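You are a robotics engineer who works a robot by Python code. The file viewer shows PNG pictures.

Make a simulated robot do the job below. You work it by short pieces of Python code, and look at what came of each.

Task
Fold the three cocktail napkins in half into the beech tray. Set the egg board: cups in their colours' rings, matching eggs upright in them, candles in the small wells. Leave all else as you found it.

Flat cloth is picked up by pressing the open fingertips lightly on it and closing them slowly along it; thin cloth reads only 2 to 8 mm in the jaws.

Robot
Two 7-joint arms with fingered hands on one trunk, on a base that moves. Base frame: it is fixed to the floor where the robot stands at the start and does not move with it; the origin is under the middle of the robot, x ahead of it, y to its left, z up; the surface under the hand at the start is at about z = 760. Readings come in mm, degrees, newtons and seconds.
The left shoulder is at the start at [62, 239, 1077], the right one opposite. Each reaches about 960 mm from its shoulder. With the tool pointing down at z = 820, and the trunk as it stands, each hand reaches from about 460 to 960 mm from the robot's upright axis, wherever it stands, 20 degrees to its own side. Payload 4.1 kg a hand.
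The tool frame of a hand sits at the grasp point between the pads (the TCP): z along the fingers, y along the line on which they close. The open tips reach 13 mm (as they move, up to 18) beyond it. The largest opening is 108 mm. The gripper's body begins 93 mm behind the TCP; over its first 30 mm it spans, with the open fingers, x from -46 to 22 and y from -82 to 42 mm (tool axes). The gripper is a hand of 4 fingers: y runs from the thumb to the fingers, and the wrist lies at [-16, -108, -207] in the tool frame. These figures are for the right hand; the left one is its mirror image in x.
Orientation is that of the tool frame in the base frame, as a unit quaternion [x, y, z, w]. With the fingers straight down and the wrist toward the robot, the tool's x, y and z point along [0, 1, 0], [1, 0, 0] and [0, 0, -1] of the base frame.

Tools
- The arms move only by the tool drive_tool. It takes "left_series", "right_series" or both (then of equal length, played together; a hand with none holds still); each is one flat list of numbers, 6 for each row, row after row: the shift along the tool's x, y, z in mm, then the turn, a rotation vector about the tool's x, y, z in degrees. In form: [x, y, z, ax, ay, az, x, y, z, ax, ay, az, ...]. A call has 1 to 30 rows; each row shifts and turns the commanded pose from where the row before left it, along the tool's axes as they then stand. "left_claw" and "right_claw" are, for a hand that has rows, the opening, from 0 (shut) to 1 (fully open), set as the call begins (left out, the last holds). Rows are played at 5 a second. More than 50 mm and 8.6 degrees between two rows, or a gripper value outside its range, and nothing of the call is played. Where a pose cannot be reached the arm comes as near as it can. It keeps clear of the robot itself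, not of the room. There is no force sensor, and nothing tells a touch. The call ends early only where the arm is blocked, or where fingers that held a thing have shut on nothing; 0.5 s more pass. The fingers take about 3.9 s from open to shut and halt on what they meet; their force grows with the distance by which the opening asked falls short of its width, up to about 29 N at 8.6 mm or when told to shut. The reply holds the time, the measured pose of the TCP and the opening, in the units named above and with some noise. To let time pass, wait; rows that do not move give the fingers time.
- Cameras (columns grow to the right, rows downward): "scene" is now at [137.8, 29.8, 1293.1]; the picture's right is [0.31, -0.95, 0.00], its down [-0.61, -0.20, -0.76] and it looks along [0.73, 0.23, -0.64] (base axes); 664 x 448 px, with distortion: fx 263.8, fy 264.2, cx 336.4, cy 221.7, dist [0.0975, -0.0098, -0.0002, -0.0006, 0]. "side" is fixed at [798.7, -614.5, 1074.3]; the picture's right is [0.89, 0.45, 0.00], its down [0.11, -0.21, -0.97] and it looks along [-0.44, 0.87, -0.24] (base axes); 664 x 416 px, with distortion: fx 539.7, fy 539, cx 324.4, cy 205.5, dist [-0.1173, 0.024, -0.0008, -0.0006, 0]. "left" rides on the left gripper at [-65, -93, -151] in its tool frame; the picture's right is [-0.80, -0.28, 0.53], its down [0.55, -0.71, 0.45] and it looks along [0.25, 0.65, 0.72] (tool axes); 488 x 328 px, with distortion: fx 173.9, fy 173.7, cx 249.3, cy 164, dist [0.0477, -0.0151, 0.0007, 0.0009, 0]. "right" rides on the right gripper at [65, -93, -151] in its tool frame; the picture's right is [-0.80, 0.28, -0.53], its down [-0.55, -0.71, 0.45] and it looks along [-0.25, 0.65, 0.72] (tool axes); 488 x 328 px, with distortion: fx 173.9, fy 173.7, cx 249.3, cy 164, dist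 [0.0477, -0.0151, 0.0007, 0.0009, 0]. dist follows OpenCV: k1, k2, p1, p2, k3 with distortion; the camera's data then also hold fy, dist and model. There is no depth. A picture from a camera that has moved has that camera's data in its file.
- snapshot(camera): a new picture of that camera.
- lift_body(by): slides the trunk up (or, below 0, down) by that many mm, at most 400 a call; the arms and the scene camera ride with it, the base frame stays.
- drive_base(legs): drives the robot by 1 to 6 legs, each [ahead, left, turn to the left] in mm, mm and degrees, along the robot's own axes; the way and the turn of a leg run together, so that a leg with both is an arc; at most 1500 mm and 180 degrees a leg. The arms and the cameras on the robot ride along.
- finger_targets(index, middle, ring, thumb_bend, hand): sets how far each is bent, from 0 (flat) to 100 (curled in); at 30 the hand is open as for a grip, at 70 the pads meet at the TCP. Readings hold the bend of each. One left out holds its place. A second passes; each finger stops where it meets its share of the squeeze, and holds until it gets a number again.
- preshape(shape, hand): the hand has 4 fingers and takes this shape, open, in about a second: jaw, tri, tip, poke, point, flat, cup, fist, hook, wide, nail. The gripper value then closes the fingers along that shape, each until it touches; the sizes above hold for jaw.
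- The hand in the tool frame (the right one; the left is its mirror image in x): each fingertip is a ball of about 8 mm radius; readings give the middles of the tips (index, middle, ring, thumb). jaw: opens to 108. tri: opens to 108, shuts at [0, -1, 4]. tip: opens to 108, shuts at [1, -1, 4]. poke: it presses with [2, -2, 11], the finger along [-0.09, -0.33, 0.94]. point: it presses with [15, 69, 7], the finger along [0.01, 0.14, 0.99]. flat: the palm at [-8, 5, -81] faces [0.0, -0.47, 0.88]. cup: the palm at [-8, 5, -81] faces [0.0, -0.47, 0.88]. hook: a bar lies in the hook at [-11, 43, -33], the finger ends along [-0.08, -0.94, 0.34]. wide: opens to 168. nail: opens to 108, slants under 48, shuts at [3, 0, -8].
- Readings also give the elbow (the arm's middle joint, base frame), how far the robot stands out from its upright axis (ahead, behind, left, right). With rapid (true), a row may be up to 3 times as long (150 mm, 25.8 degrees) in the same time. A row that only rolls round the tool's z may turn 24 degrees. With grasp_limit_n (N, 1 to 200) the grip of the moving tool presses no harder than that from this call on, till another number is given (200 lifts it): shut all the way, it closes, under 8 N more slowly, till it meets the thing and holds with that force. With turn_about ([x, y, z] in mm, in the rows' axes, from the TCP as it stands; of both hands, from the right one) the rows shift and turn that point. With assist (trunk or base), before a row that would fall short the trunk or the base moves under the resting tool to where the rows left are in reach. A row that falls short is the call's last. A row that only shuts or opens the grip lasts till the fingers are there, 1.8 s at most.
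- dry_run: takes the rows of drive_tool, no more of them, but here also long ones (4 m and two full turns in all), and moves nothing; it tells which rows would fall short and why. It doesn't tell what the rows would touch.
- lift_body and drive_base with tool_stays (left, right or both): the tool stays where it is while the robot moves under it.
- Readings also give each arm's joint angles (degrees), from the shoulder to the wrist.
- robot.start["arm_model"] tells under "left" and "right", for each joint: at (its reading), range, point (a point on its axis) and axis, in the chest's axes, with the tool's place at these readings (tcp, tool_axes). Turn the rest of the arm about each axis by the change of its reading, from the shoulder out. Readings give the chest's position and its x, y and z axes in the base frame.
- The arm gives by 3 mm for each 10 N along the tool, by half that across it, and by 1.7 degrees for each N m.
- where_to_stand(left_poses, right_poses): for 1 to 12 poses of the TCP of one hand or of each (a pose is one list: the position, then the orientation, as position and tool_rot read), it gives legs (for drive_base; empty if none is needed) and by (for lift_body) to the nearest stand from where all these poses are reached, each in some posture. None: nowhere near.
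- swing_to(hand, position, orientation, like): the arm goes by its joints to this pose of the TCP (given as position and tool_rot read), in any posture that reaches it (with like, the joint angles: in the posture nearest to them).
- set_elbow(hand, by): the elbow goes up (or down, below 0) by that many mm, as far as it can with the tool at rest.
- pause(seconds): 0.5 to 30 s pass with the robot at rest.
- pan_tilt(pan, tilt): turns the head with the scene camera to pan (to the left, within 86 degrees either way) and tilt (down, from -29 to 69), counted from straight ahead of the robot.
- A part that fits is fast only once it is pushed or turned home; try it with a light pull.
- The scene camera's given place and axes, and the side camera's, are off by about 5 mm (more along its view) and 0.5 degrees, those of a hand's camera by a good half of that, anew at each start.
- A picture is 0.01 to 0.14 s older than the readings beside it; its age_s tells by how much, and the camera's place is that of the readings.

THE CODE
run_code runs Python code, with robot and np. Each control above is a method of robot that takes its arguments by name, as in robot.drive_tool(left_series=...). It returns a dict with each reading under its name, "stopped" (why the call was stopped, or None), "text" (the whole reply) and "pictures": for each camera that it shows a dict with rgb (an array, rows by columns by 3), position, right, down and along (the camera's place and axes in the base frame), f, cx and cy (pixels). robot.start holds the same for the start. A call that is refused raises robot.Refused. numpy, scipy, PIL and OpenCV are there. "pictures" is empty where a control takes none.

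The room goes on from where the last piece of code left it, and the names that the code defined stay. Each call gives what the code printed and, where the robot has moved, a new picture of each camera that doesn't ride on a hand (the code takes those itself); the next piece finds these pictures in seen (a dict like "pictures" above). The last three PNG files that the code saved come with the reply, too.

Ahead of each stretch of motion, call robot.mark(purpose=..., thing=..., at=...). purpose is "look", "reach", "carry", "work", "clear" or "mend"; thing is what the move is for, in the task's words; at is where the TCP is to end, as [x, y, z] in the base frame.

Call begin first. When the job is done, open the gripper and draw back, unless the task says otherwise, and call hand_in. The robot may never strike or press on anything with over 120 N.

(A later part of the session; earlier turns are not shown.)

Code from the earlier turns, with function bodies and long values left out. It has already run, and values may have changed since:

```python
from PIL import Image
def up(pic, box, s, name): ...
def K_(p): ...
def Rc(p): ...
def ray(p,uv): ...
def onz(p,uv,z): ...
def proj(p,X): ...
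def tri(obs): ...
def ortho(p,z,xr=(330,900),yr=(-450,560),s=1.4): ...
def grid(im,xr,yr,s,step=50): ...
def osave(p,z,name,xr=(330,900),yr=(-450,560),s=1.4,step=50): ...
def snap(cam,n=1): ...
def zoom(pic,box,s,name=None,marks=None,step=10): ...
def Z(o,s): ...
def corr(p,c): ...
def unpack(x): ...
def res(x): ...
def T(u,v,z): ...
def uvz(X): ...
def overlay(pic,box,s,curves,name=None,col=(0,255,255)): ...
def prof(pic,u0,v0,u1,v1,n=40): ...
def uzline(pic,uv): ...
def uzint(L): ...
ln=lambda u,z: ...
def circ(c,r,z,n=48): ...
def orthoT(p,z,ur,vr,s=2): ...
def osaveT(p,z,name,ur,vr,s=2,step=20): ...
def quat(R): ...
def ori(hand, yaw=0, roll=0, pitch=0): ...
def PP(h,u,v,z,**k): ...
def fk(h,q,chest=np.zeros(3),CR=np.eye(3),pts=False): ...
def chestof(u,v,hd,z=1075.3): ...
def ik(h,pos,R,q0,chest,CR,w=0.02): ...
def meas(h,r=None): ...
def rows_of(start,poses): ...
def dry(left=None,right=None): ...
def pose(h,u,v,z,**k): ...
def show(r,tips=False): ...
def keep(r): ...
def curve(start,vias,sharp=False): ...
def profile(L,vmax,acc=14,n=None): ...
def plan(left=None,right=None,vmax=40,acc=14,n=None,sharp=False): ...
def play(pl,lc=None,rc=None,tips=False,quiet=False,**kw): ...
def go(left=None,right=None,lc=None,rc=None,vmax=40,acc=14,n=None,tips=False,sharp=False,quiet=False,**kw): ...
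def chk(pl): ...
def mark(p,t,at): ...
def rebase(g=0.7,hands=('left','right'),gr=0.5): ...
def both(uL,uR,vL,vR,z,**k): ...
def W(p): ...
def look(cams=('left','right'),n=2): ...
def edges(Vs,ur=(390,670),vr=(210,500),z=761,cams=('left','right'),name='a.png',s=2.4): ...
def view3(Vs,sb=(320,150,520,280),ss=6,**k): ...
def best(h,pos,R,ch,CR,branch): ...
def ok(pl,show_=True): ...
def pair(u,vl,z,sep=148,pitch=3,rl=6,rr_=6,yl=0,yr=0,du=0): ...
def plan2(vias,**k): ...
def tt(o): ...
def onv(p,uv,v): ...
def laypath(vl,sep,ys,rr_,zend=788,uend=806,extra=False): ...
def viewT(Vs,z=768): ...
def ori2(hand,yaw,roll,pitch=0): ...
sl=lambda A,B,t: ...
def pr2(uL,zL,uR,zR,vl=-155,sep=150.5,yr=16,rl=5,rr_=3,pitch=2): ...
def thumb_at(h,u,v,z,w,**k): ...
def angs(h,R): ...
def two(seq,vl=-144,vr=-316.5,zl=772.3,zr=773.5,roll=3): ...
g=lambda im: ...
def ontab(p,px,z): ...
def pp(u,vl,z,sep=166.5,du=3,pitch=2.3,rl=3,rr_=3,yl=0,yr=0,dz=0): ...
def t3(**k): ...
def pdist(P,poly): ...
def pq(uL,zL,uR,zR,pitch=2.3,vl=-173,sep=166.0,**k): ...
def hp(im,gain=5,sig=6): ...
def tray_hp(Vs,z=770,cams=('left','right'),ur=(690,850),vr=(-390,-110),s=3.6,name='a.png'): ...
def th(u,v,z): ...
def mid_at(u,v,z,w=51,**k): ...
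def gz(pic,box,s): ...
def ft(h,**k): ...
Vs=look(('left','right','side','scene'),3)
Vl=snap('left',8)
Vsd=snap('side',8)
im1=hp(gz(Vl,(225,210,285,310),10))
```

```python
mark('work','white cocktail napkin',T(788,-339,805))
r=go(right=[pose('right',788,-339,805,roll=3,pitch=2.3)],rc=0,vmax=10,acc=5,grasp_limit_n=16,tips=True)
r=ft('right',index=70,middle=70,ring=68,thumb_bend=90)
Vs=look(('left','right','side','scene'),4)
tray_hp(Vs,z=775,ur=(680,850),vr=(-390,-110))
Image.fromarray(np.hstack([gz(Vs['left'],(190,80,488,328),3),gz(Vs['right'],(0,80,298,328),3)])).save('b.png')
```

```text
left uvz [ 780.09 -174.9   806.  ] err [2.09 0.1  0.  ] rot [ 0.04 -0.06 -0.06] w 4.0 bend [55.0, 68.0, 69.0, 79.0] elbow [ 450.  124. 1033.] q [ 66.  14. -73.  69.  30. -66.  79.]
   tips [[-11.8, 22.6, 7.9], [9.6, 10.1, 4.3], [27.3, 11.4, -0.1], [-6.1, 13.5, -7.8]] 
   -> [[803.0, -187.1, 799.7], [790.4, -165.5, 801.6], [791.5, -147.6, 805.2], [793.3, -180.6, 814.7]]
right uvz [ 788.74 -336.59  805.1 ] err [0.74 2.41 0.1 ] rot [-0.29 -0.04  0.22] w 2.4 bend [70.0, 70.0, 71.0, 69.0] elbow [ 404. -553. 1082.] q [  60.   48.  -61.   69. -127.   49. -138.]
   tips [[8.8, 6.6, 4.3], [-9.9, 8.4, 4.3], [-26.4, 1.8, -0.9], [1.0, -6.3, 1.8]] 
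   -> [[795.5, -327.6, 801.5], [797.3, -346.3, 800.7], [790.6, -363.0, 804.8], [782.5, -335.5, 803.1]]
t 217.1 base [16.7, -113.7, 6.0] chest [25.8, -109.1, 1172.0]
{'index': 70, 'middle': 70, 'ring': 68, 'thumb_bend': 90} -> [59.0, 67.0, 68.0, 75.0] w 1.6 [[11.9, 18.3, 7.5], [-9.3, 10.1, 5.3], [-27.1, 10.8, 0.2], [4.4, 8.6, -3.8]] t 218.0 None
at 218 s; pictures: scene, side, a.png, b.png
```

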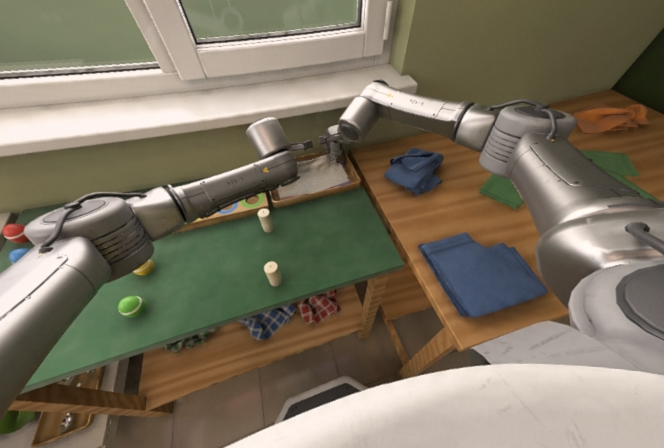

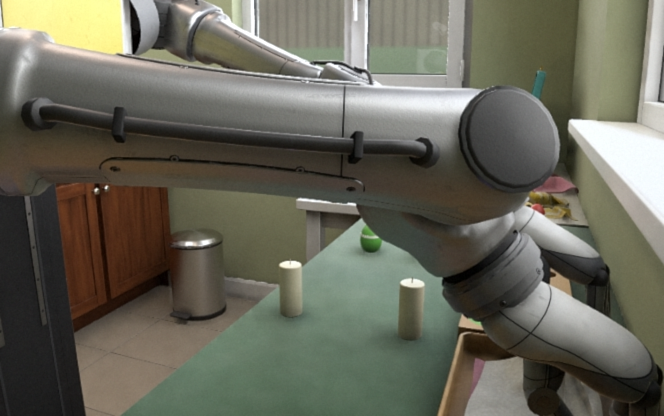

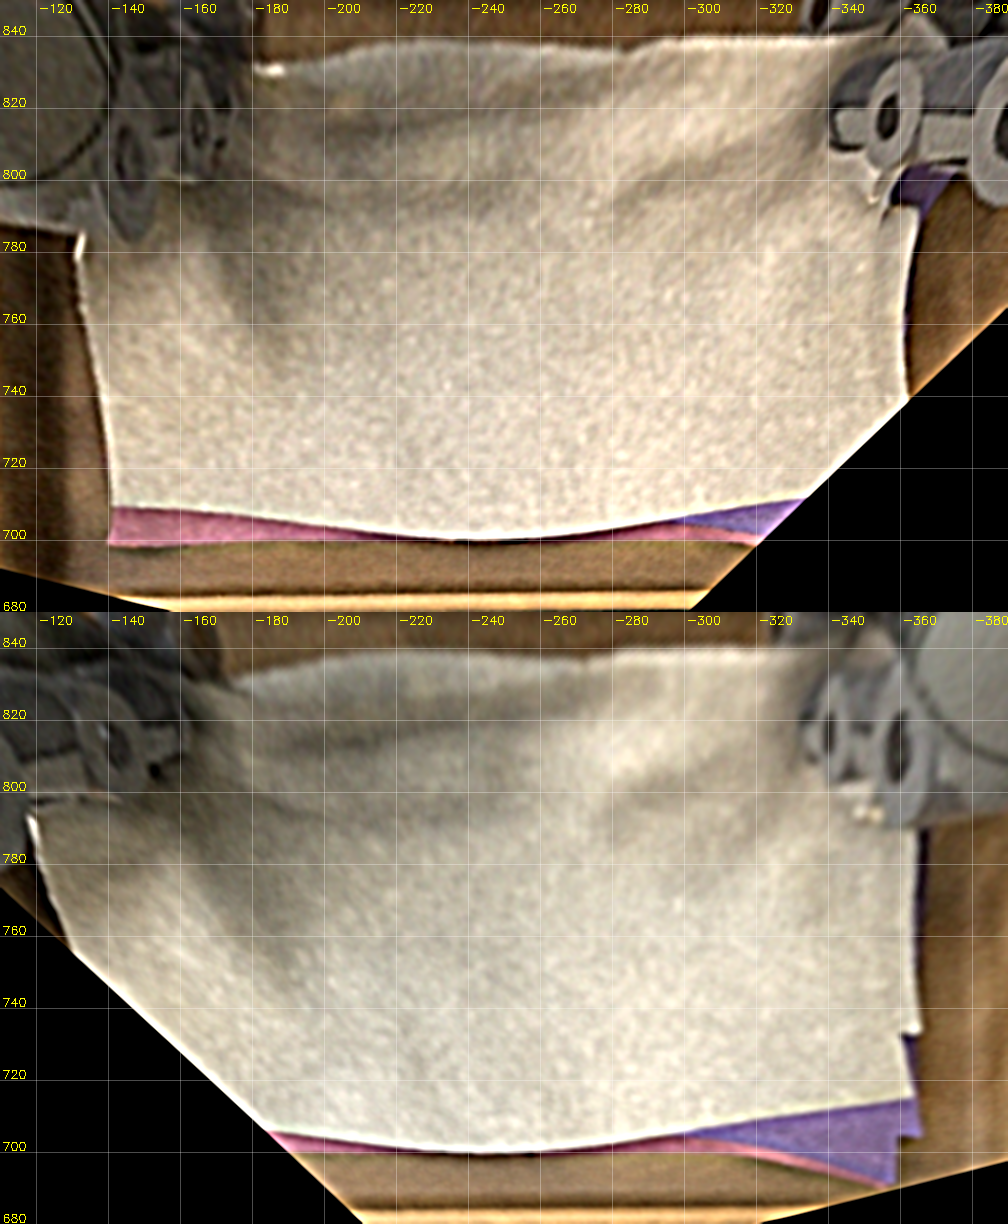

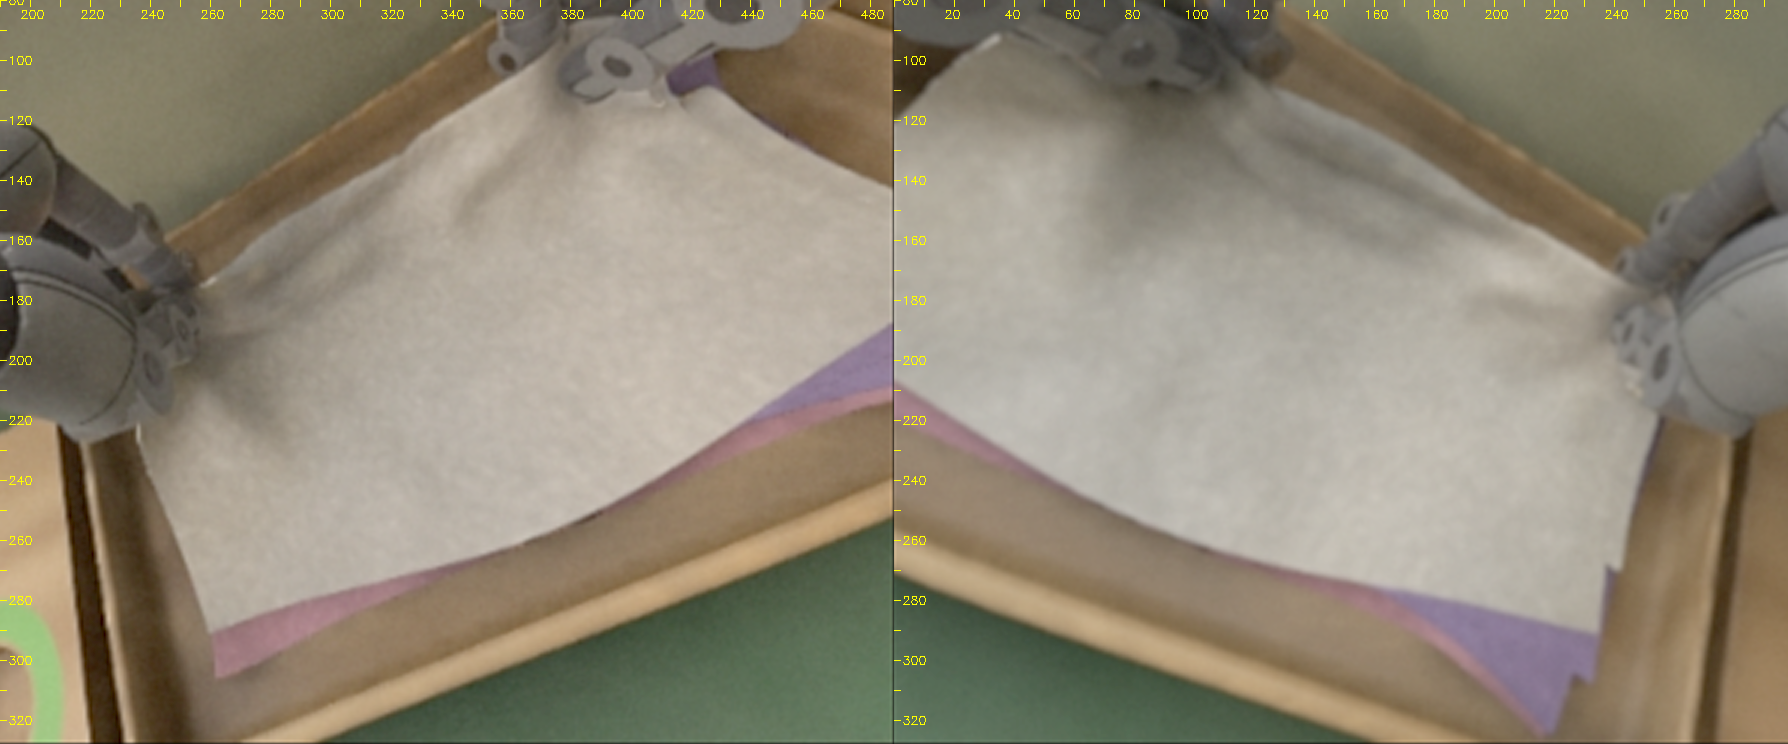

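```python
def pr(uL,zL,uR,zR,vl=-172,sep=168,pitch=2.3): return pq(uL,zL,uR,zR,pitch=pitch,vl=vl,sep=sep)
path=[pr(766,835,772,835,vl=-174,sep=166),pr(742,875,738,877),pr(712,912,690,914,sep=166),pr(690,922,650,922,sep=164)]
pl=plan2(path,vmax=16,acc=5)
print(len(pl['left']),ok(pl))
if ok(pl):
    mark('mend','white cocktail napkin',T(690,-172,922))
    r=play(pl,tips=True)
    Vs=look(('left','right','side','scene'),4)
    Image.fromarray(np.hstack([gz(Vs['left'],(190,80,488,328),3),gz(Vs['right'],(0,80,298,328),3)])).save('b.png')
    zoom(Vs['side'],(350,220,530,416),5,'c.png')
```

```text
15 True
left uvz [ 691.82 -171.96  922.3 ] err [1.82 0.04 0.3 ] rot [ 0.04 -0.06 -0.06] w 4.0 bend [55.0, 68.0, 69.0, 79.0] elbow [ 461.  175. 1070.] q [ 69.  23. -68.  99.  33. -88.  85.]
   tips [[-11.8, 22.6, 7.9], [9.6, 10.1, 4.3], [27.3, 11.4, -0.1], [-6.1, 13.5, -7.8]] 
   -> [[714.7, -184.1, 916.0], [702.1, -162.6, 917.9], [703.2, -144.7, 921.5], [705.0, -177.6, 931.0]]
right uvz [ 650.26 -333.9   921.6 ] err [ 0.26  2.1  -0.4 ] rot [-0.3  -0.2   0.21] w 2.8 bend [56.0, 66.0, 68.0, 79.0] elbow [ 346. -637. 1150.] q [  61.   66.  -56.  107. -126.   67. -121.]
   tips [[11.3, 21.1, 7.8], [-9.6, 11.1, 6.0], [-27.1, 10.8, 0.2], [5.0, 11.1, -4.4]] 
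   -> [[671.6, -322.2, 915.3], [661.6, -343.2, 915.6], [661.2, -360.9, 920.6], [661.1, -329.1, 926.7]]
t 221.7 base [16.7, -113.7, 6.0] chest [25.1, -109.3, 1172.0]
at 222 s; pictures: scene, side, b.png, c.png
```

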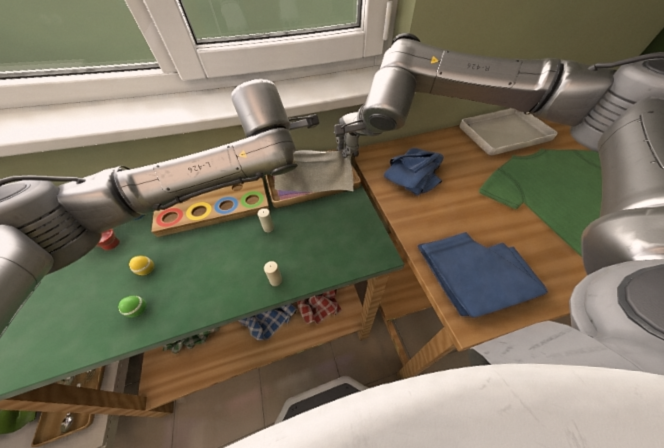

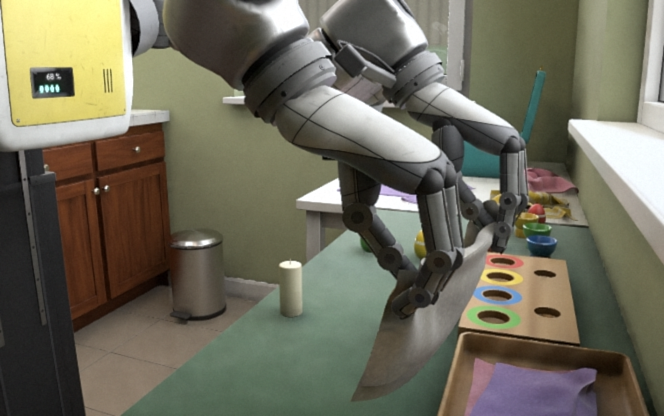

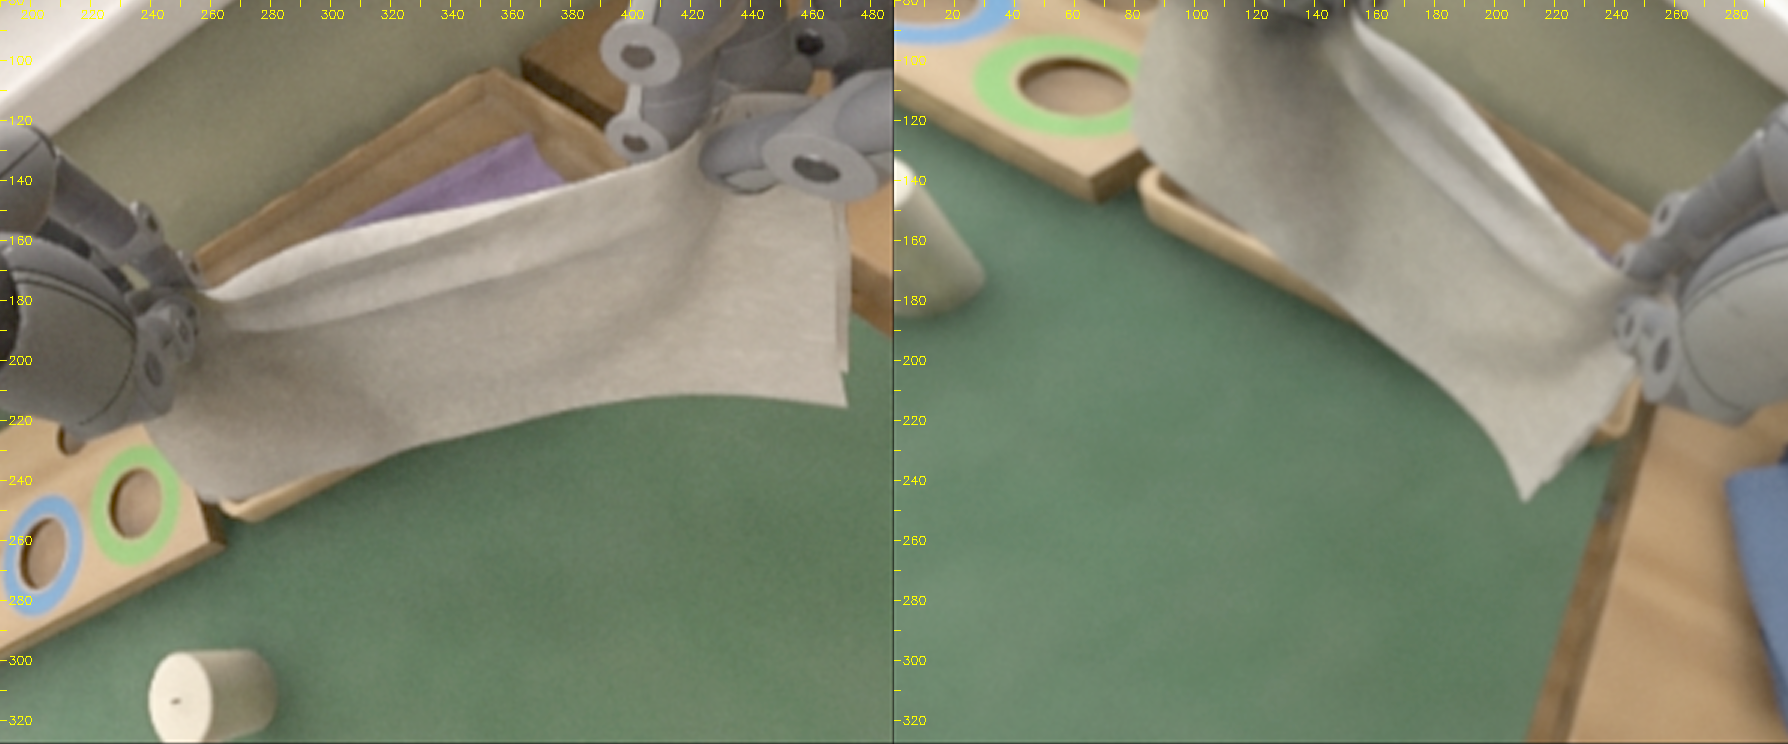

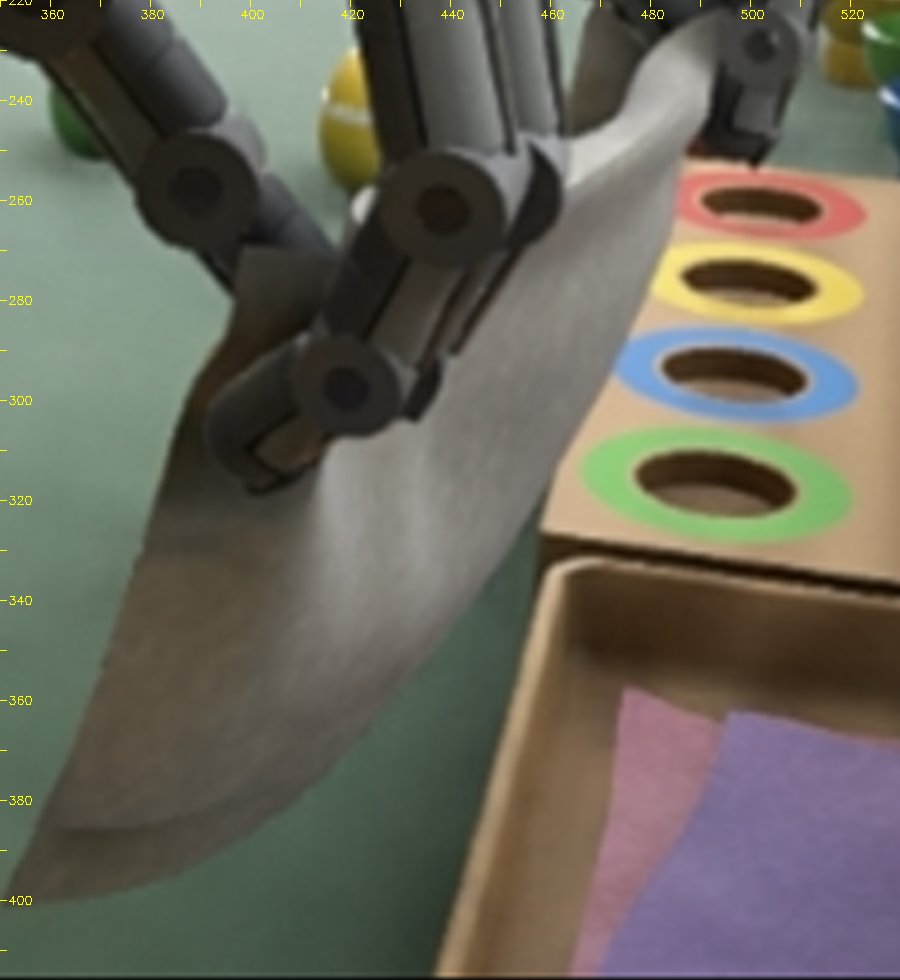

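```python
C={c:W(Vs[c]) for c in Vs}
print('top right',t3(left=(472,215.5),right=(210,247),side=(349.5,400.5)))
print('bot right',t3(left=(472,204),side=(362,386)))
print('top left',t3(left=(260,247.5),right=(80.5,125)))
Vsd=snap('side',8); Vl=snap('left',6); Vr=snap('right',6)
Image.fromarray(hp(zoom(Vsd,(340,220,510,410),6))).save('c.png')
Image.fromarray(np.hstack([hp(zoom(Vl,(225,190,305,270),10)),hp(zoom(Vr,(60,40,160,160),800/120))[:800]])).save('b.png')
zoom(Vs['scene'],(260,130,370,220),10,'a.png')
```

```text
top right (array([ 619.1, -340.1,  825.1]), [[1.4, 0.2], [-0.3, -0.0], [0.9, 0.1]])
bot right (array([ 626.9, -340.3,  840.2]), [[-2.0, -1.0], [-1.7, -0.1]])
top left (array([ 669.6, -134.7,  851. ]), [[0.1, -0.3], [-0.5, -0.0]])
at 222 s; pictures: c.png, b.png, a.png
```

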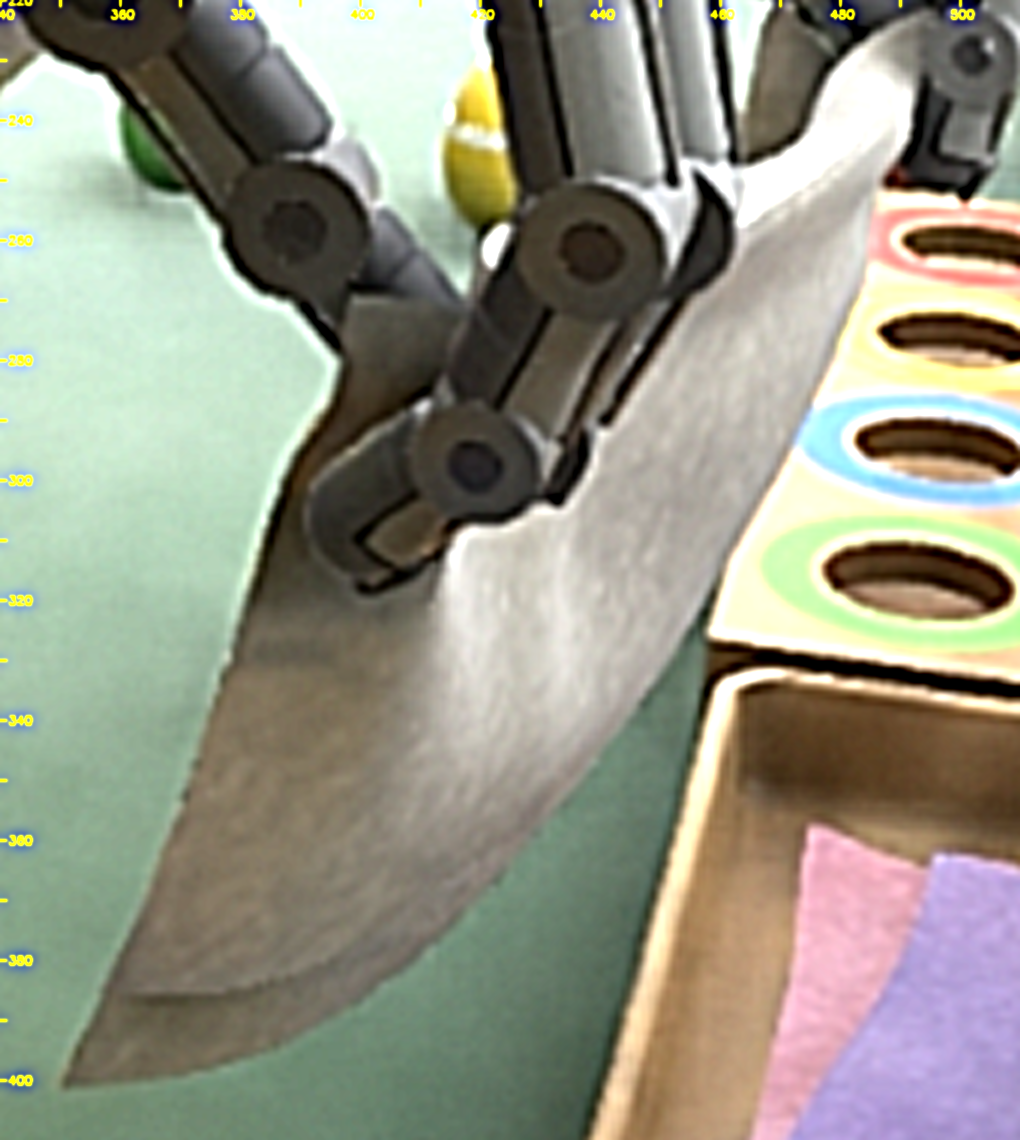

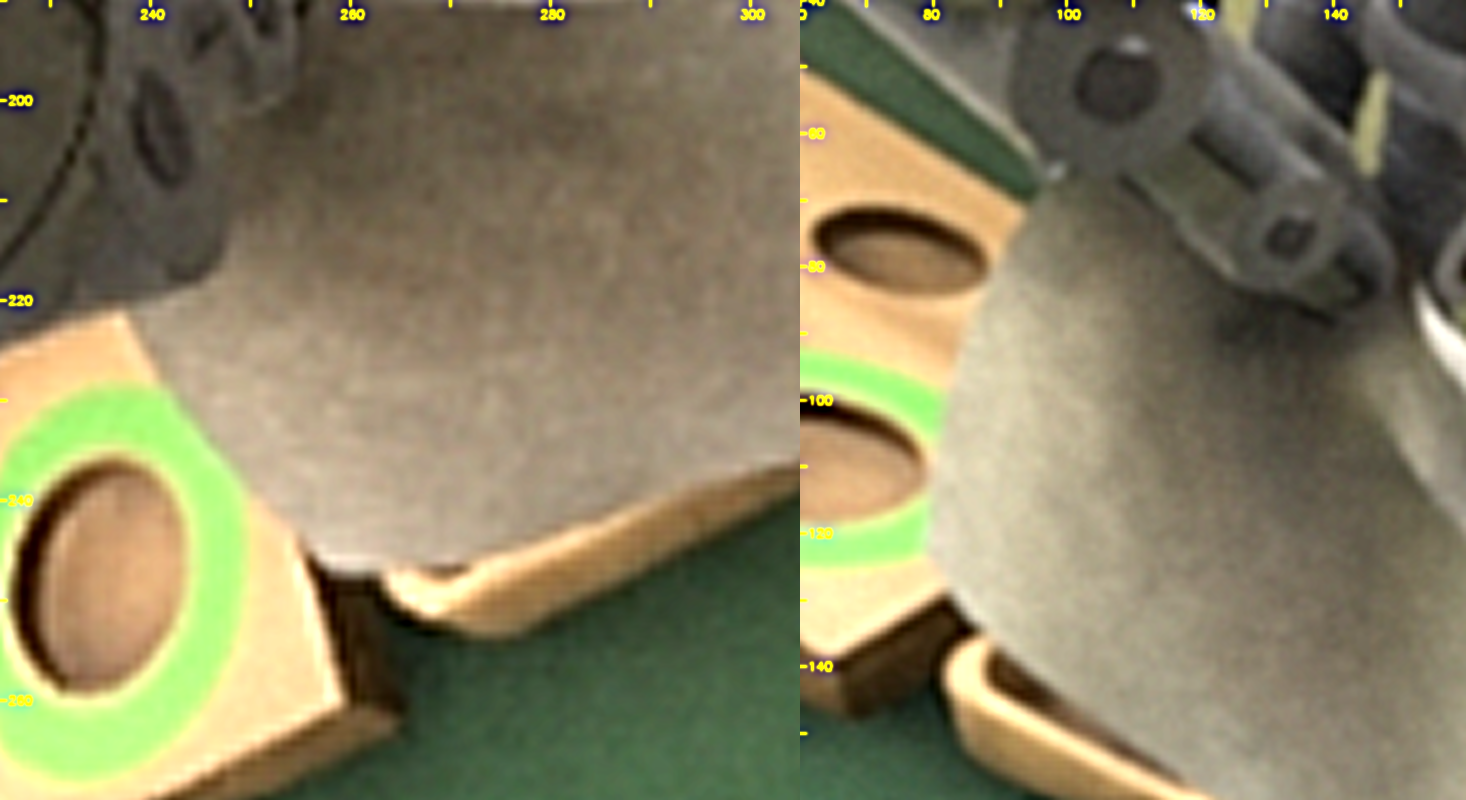

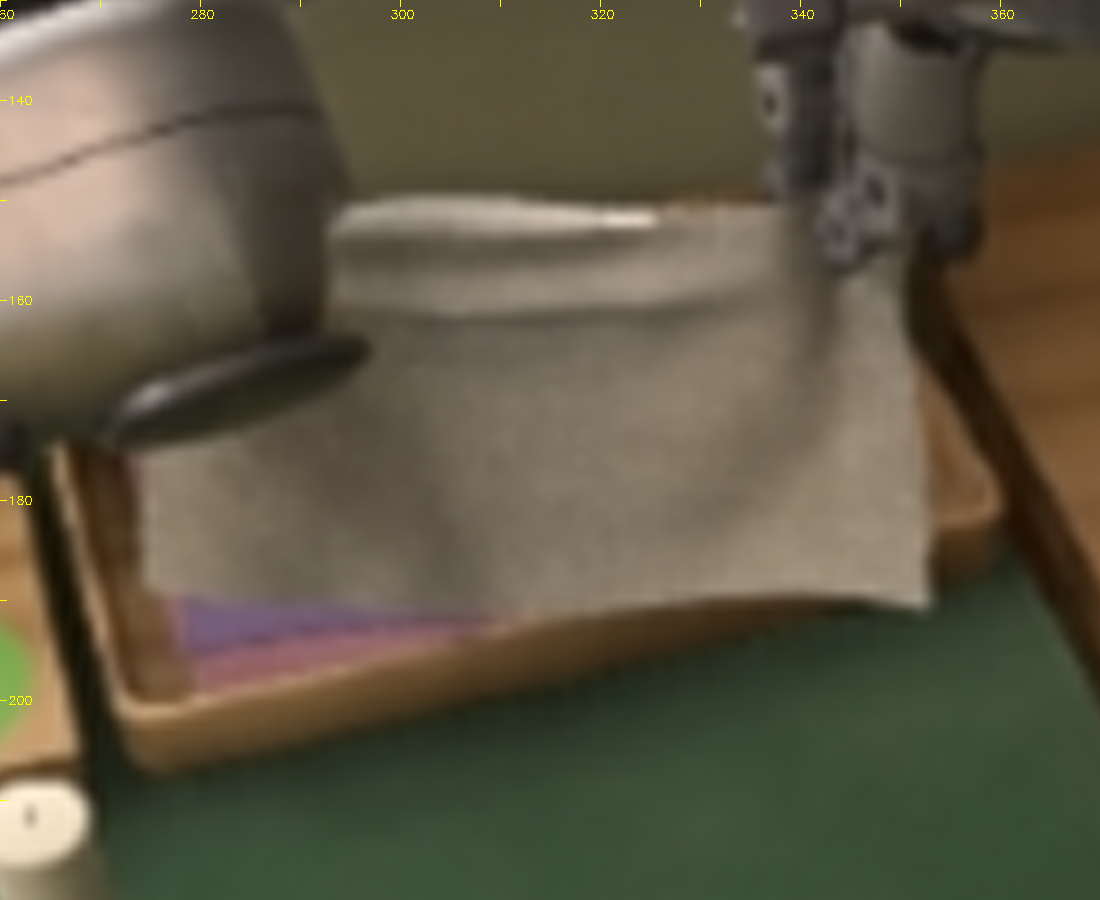

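```python
path=[pr(668,896,652,896,vl=-170,sep=166),pr(676,868,678,864,vl=-168,sep=168),pr(708,838,724,836,vl=-167,sep=167),pr(736,808,764,806,vl=-167,sep=165)]
pl=plan2(path,vmax=15,acc=5)
print(len(pl['left']),ok(pl))
if ok(pl):
    mark('mend','white cocktail napkin',T(736,-167,808))
    r=play(pl,tips=True)
    Vs=look(('left','right','side','scene'),4)
    tray_hp(Vs,z=778,ur=(650,840),vr=(-390,-110),s=3.2)
    Image.fromarray(np.hstack([gz(Vs['left'],(190,80,488,328),3),gz(Vs['right'],(0,80,298,328),3)])).save('b.png')
    zoom(Vs['side'],(410,300,570,416),8,'c.png')
```

```text
15 True
left uvz [ 737.43 -167.5   808.2 ] err [ 1.43 -0.5   0.2 ] rot [ 0.04 -0.06 -0.06] w 4.0 bend [55.0, 68.0, 69.0, 79.0] elbow [ 446.  156. 1025.] q [ 64.  19. -74.  81.  27. -72.  84.]
   tips [[-11.8, 22.6, 7.9], [9.6, 10.1, 4.3], [27.3, 11.4, -0.1], [-6.1, 13.5, -7.8]] 
   -> [[760.3, -179.7, 801.9], [747.7, -158.1, 803.8], [748.8, -140.2, 807.4], [750.6, -173.2, 816.9]]
right uvz [ 764.81 -329.85  805.9 ] err [ 0.81  2.15 -0.1 ] rot [-0.29 -0.04  0.22] w 2.8 bend [56.0, 66.0, 68.0, 79.0] elbow [ 396. -566. 1084.] q [  59.   50.  -61.   76. -129.   51. -133.]
   tips [[11.3, 21.1, 7.8], [-9.6, 11.1, 6.0], [-27.1, 10.8, 0.2], [5.0, 11.1, -4.4]] 
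   -> [[786.2, -318.2, 799.5], [776.2, -339.1, 799.9], [775.7, -356.9, 804.9], [775.7, -325.0, 811.0]]
t 225.4 base [16.7, -113.7, 6.0] chest [25.6, -109.1, 1172.1]
at 225 s; pictures: scene, side, a.png, b.png, c.png
```

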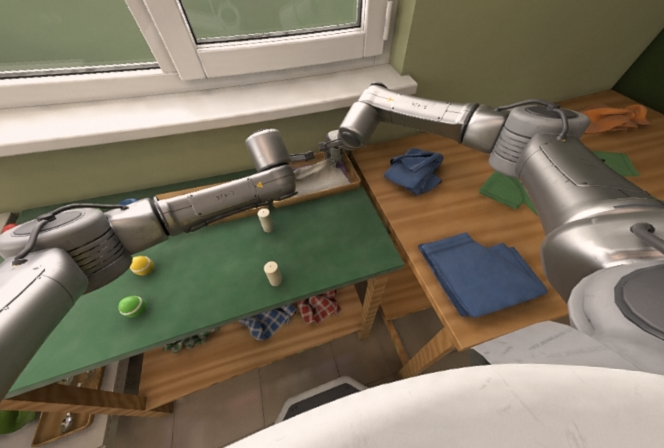

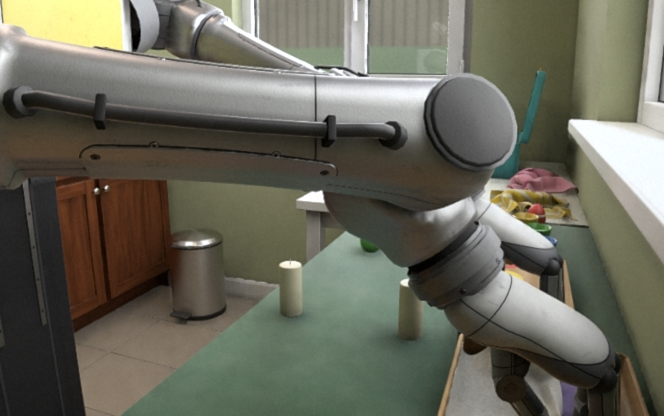

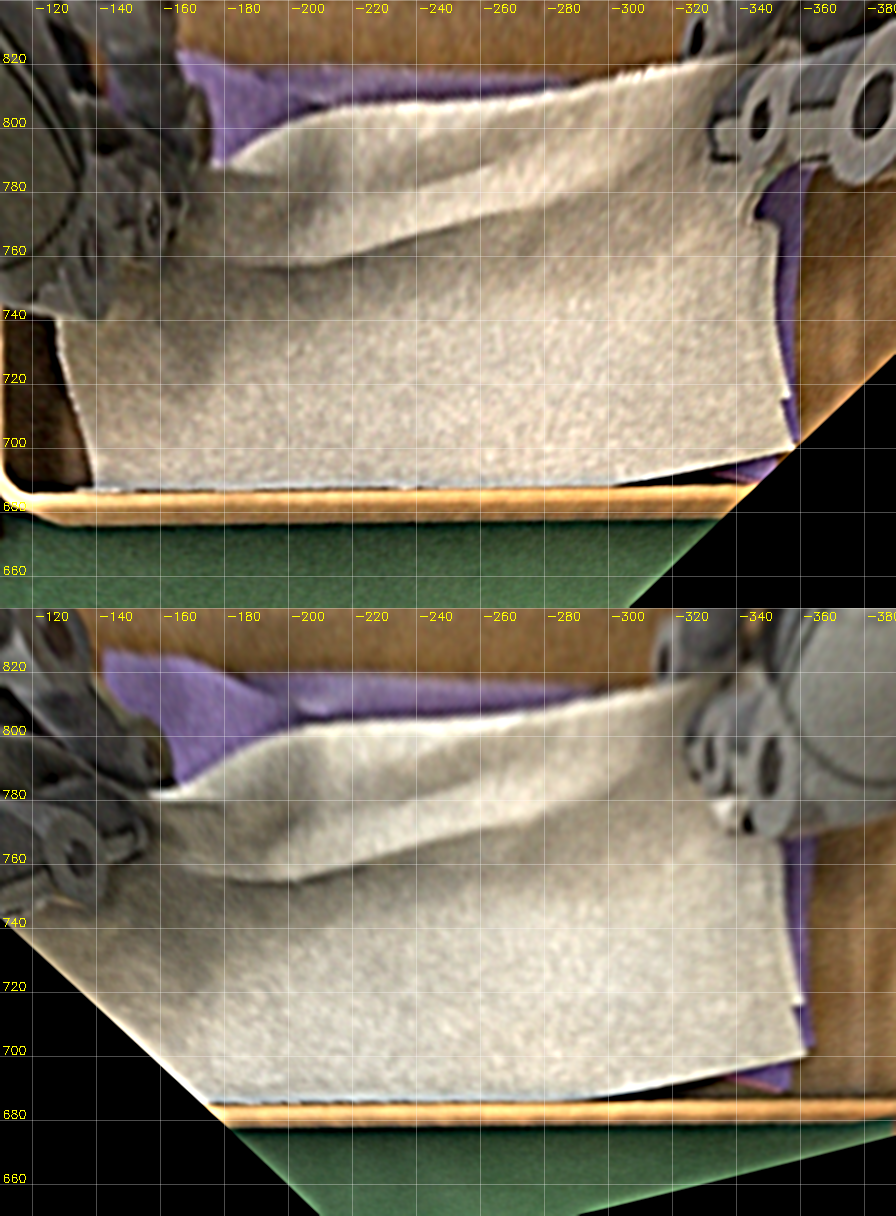

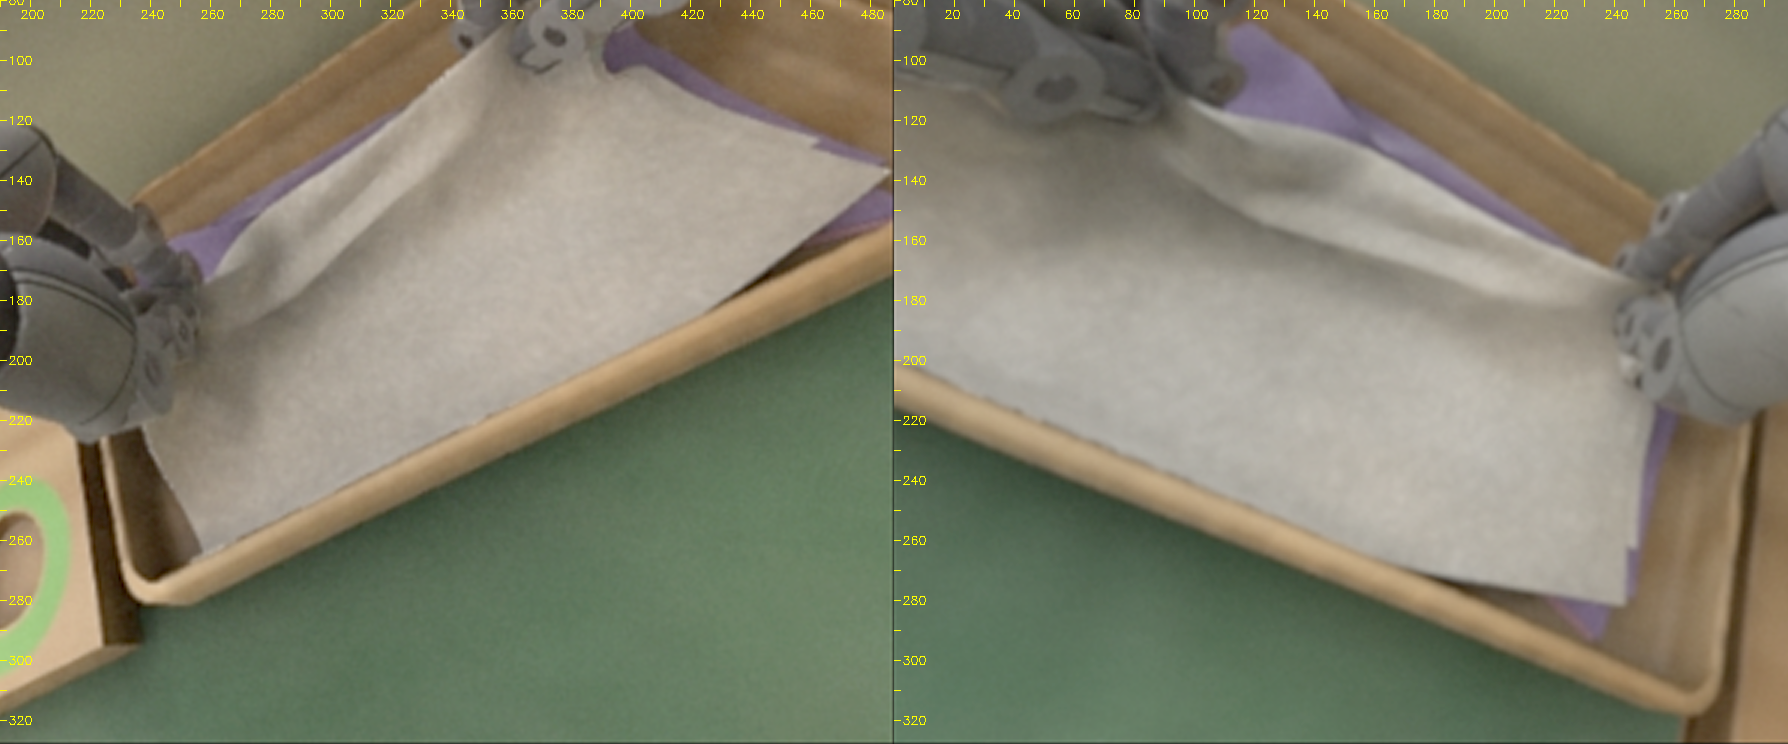

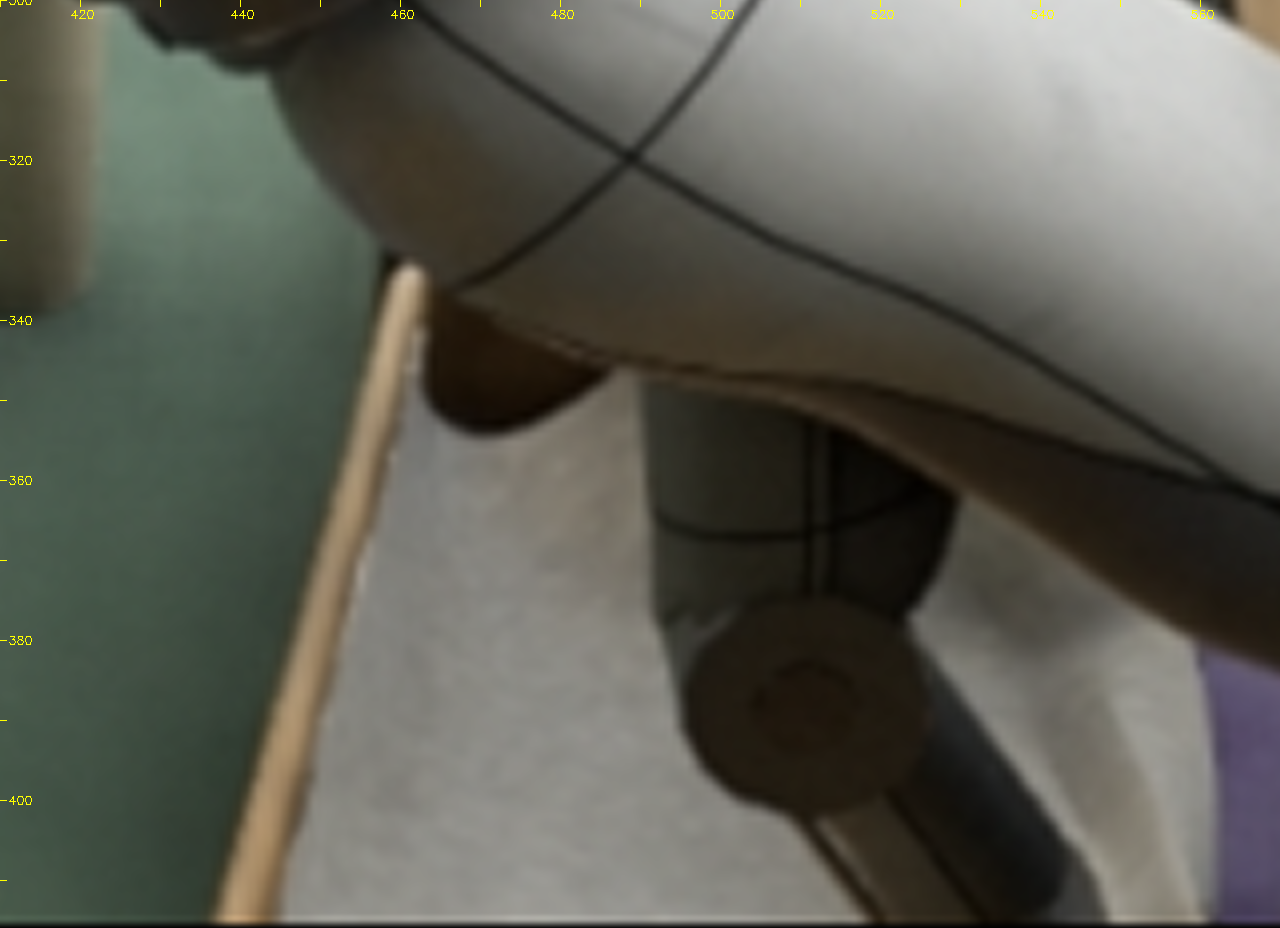

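```python
Vl=snap('left',10); Vsd=snap('side',8); Vr=snap('right',6)
Image.fromarray(np.hstack([hp(zoom(Vl,(225,215,285,285),13)),gz(Vl,(225,215,285,285),13)])).save('b.png')
Image.fromarray(hp(gz(Vsd,(445,325,500,385),16))).save('c.png')
C={'left':W(Vl),'side':W(Vsd),'right':W(Vr)}
for px in [(462,340),(463,349),(466,353),(471,354.3),(477,352),(482,349),(486,346.5)]:
    print(px,[onv(C['side'],px,v).round(1) for v in(-138,)])
for px in [(257,266),(250,252),(245,243),(240,232),(238,225)]:
    print(px,[uvz(onz(C['left'],px,z)).round(1) for z in(778,790)])
```

```text
(462, 340) [array([ 683.7, -138. ,  789.6])]
(463, 349) [array([ 685.6, -138. ,  778.8])]
(466, 353) [array([ 689.2, -138. ,  774.5])]
(471, 354.3) [array([ 694.8, -138. ,  773.9])]
(477, 352) [array([ 701. , -138. ,  777.8])]
(482, 349) [array([ 706. , -138. ,  782.4])]
(486, 346.5) [array([ 710. , -138. ,  786.1])]
(257, 266) [array([ 686.5, -138. ,  778. ]), array([ 683.2, -143.7,  790. ])]
(250, 252) [array([ 701.6, -134.2,  778. ]), array([ 697.3, -140.2,  790. ])]
(245, 243) [array([ 712.6, -130.9,  778. ]), array([ 707.7, -137.1,  790. ])]
(240, 232) [array([ 727. , -127.9,  778. ]), array([ 721.1, -134.3,  790. ])]
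(238, 225) [array([ 736.2, -127.4,  778. ]), array([ 729.6, -133.8,  790. ])]
at 225 s; pictures: b.png, c.png
```

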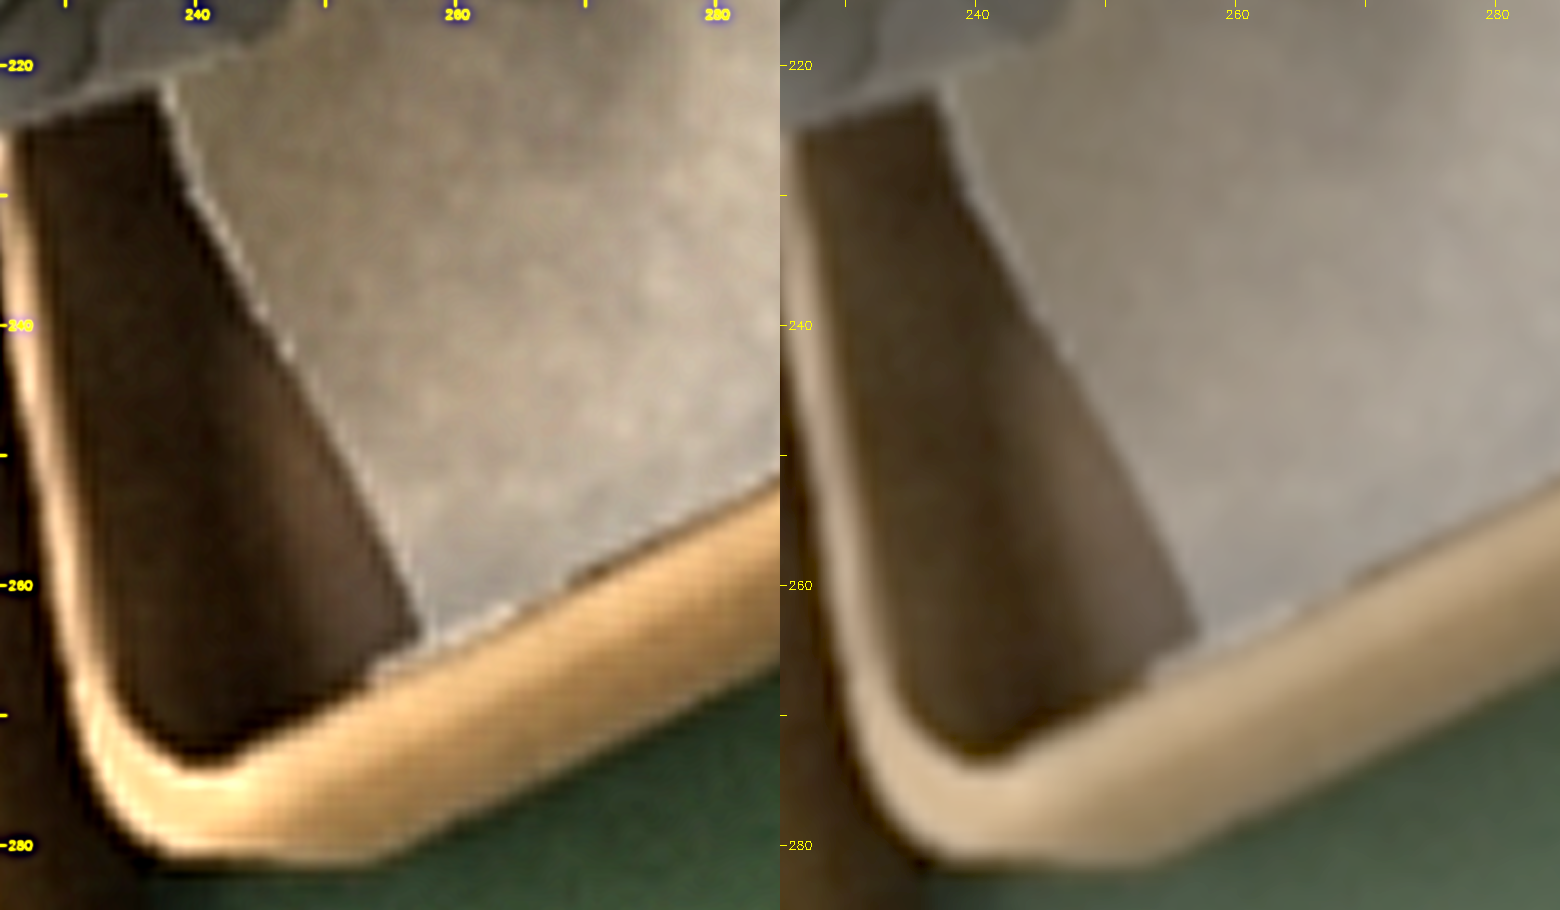

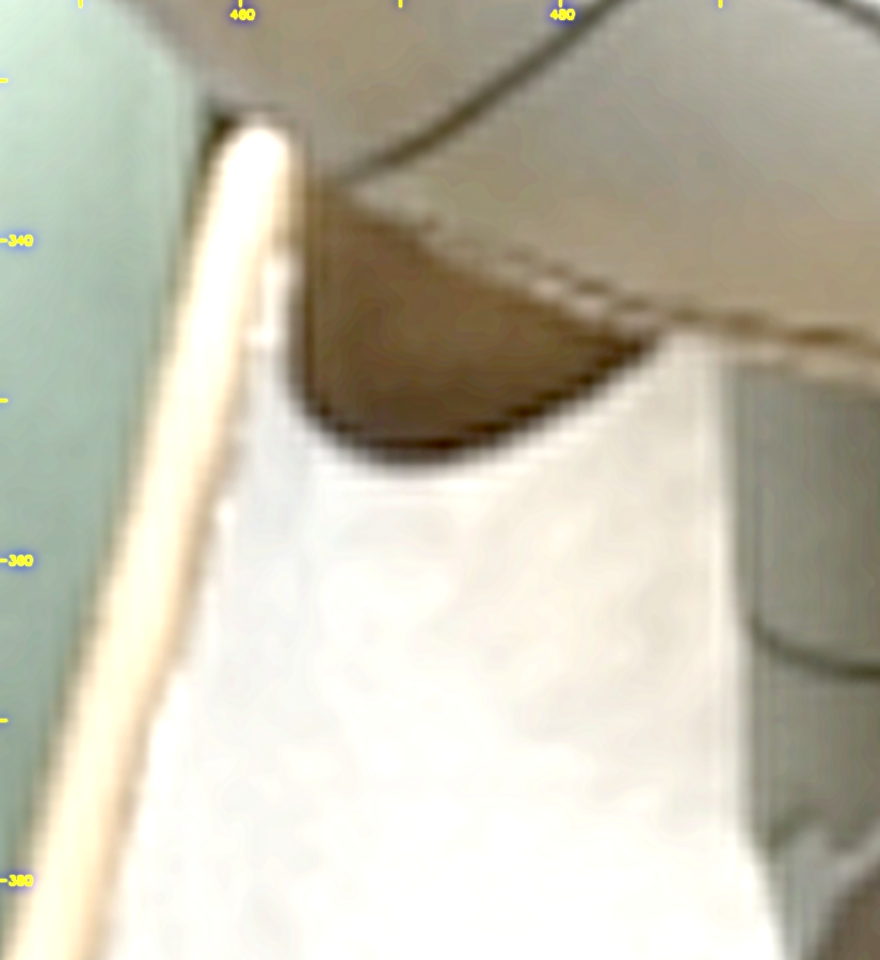

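```python
mark('mend','white cocktail napkin',T(746,-167,799))
pl=plan(left=[pose('left',746,-167,799,roll=3,pitch=2.3)],n=7)
r=play(pl,lc=0.3,tips=True)
Vs=look(('left','right','side','scene'),4)
tray_hp(Vs,z=785,ur=(670,840),vr=(-390,-110),s=3.2)
Image.fromarray(np.hstack([gz(Vs['left'],(190,80,400,300),4),gz(Vs['right'],(0,50,220,270),4)])).save('b.png')
zoom(Vs['side'],(440,320,600,416),8,'c.png')
```

```text
left uvz [ 747.92 -167.19  799.  ] err [ 1.92 -0.19  0.  ] rot [-0.04  0.02 -0.14] w 34.0 bend [59.0, 58.0, 58.0, 57.0] elbow [ 446.  149. 1023.] q [ 64.  18. -74.  78.  27. -69.  83.]
   tips [[-8.3, 23.1, 3.7], [10.0, 24.7, 3.5], [27.8, 25.7, -0.3], [1.4, -24.6, 3.0]] 
   -> [[771.1, -175.7, 796.7], [772.8, -157.4, 796.0], [773.7, -139.4, 798.8], [723.5, -165.9, 795.0]]
right uvz [ 764.7  -329.94  805.8 ] err [ 0.7   2.06 -0.2 ] rot [-0.29 -0.04  0.22] w 2.8 bend [56.0, 66.0, 68.0, 79.0] elbow [ 396. -566. 1084.] q [  59.   50.  -61.   76. -130.   51. -133.]
   tips [[11.3, 21.1, 7.8], [-9.6, 11.1, 6.0], [-27.1, 10.8, 0.2], [5.0, 11.1, -4.4]] 
   -> [[786.1, -318.2, 799.4], [776.1, -339.2, 799.8], [775.6, -357.0, 804.8], [775.6, -325.1, 810.9]]
t 227.6 base [16.7, -113.7, 6.0] chest [25.7, -109.1, 1172.0]
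at 228 s; pictures: scene, side, a.png, b.png, c.png
```

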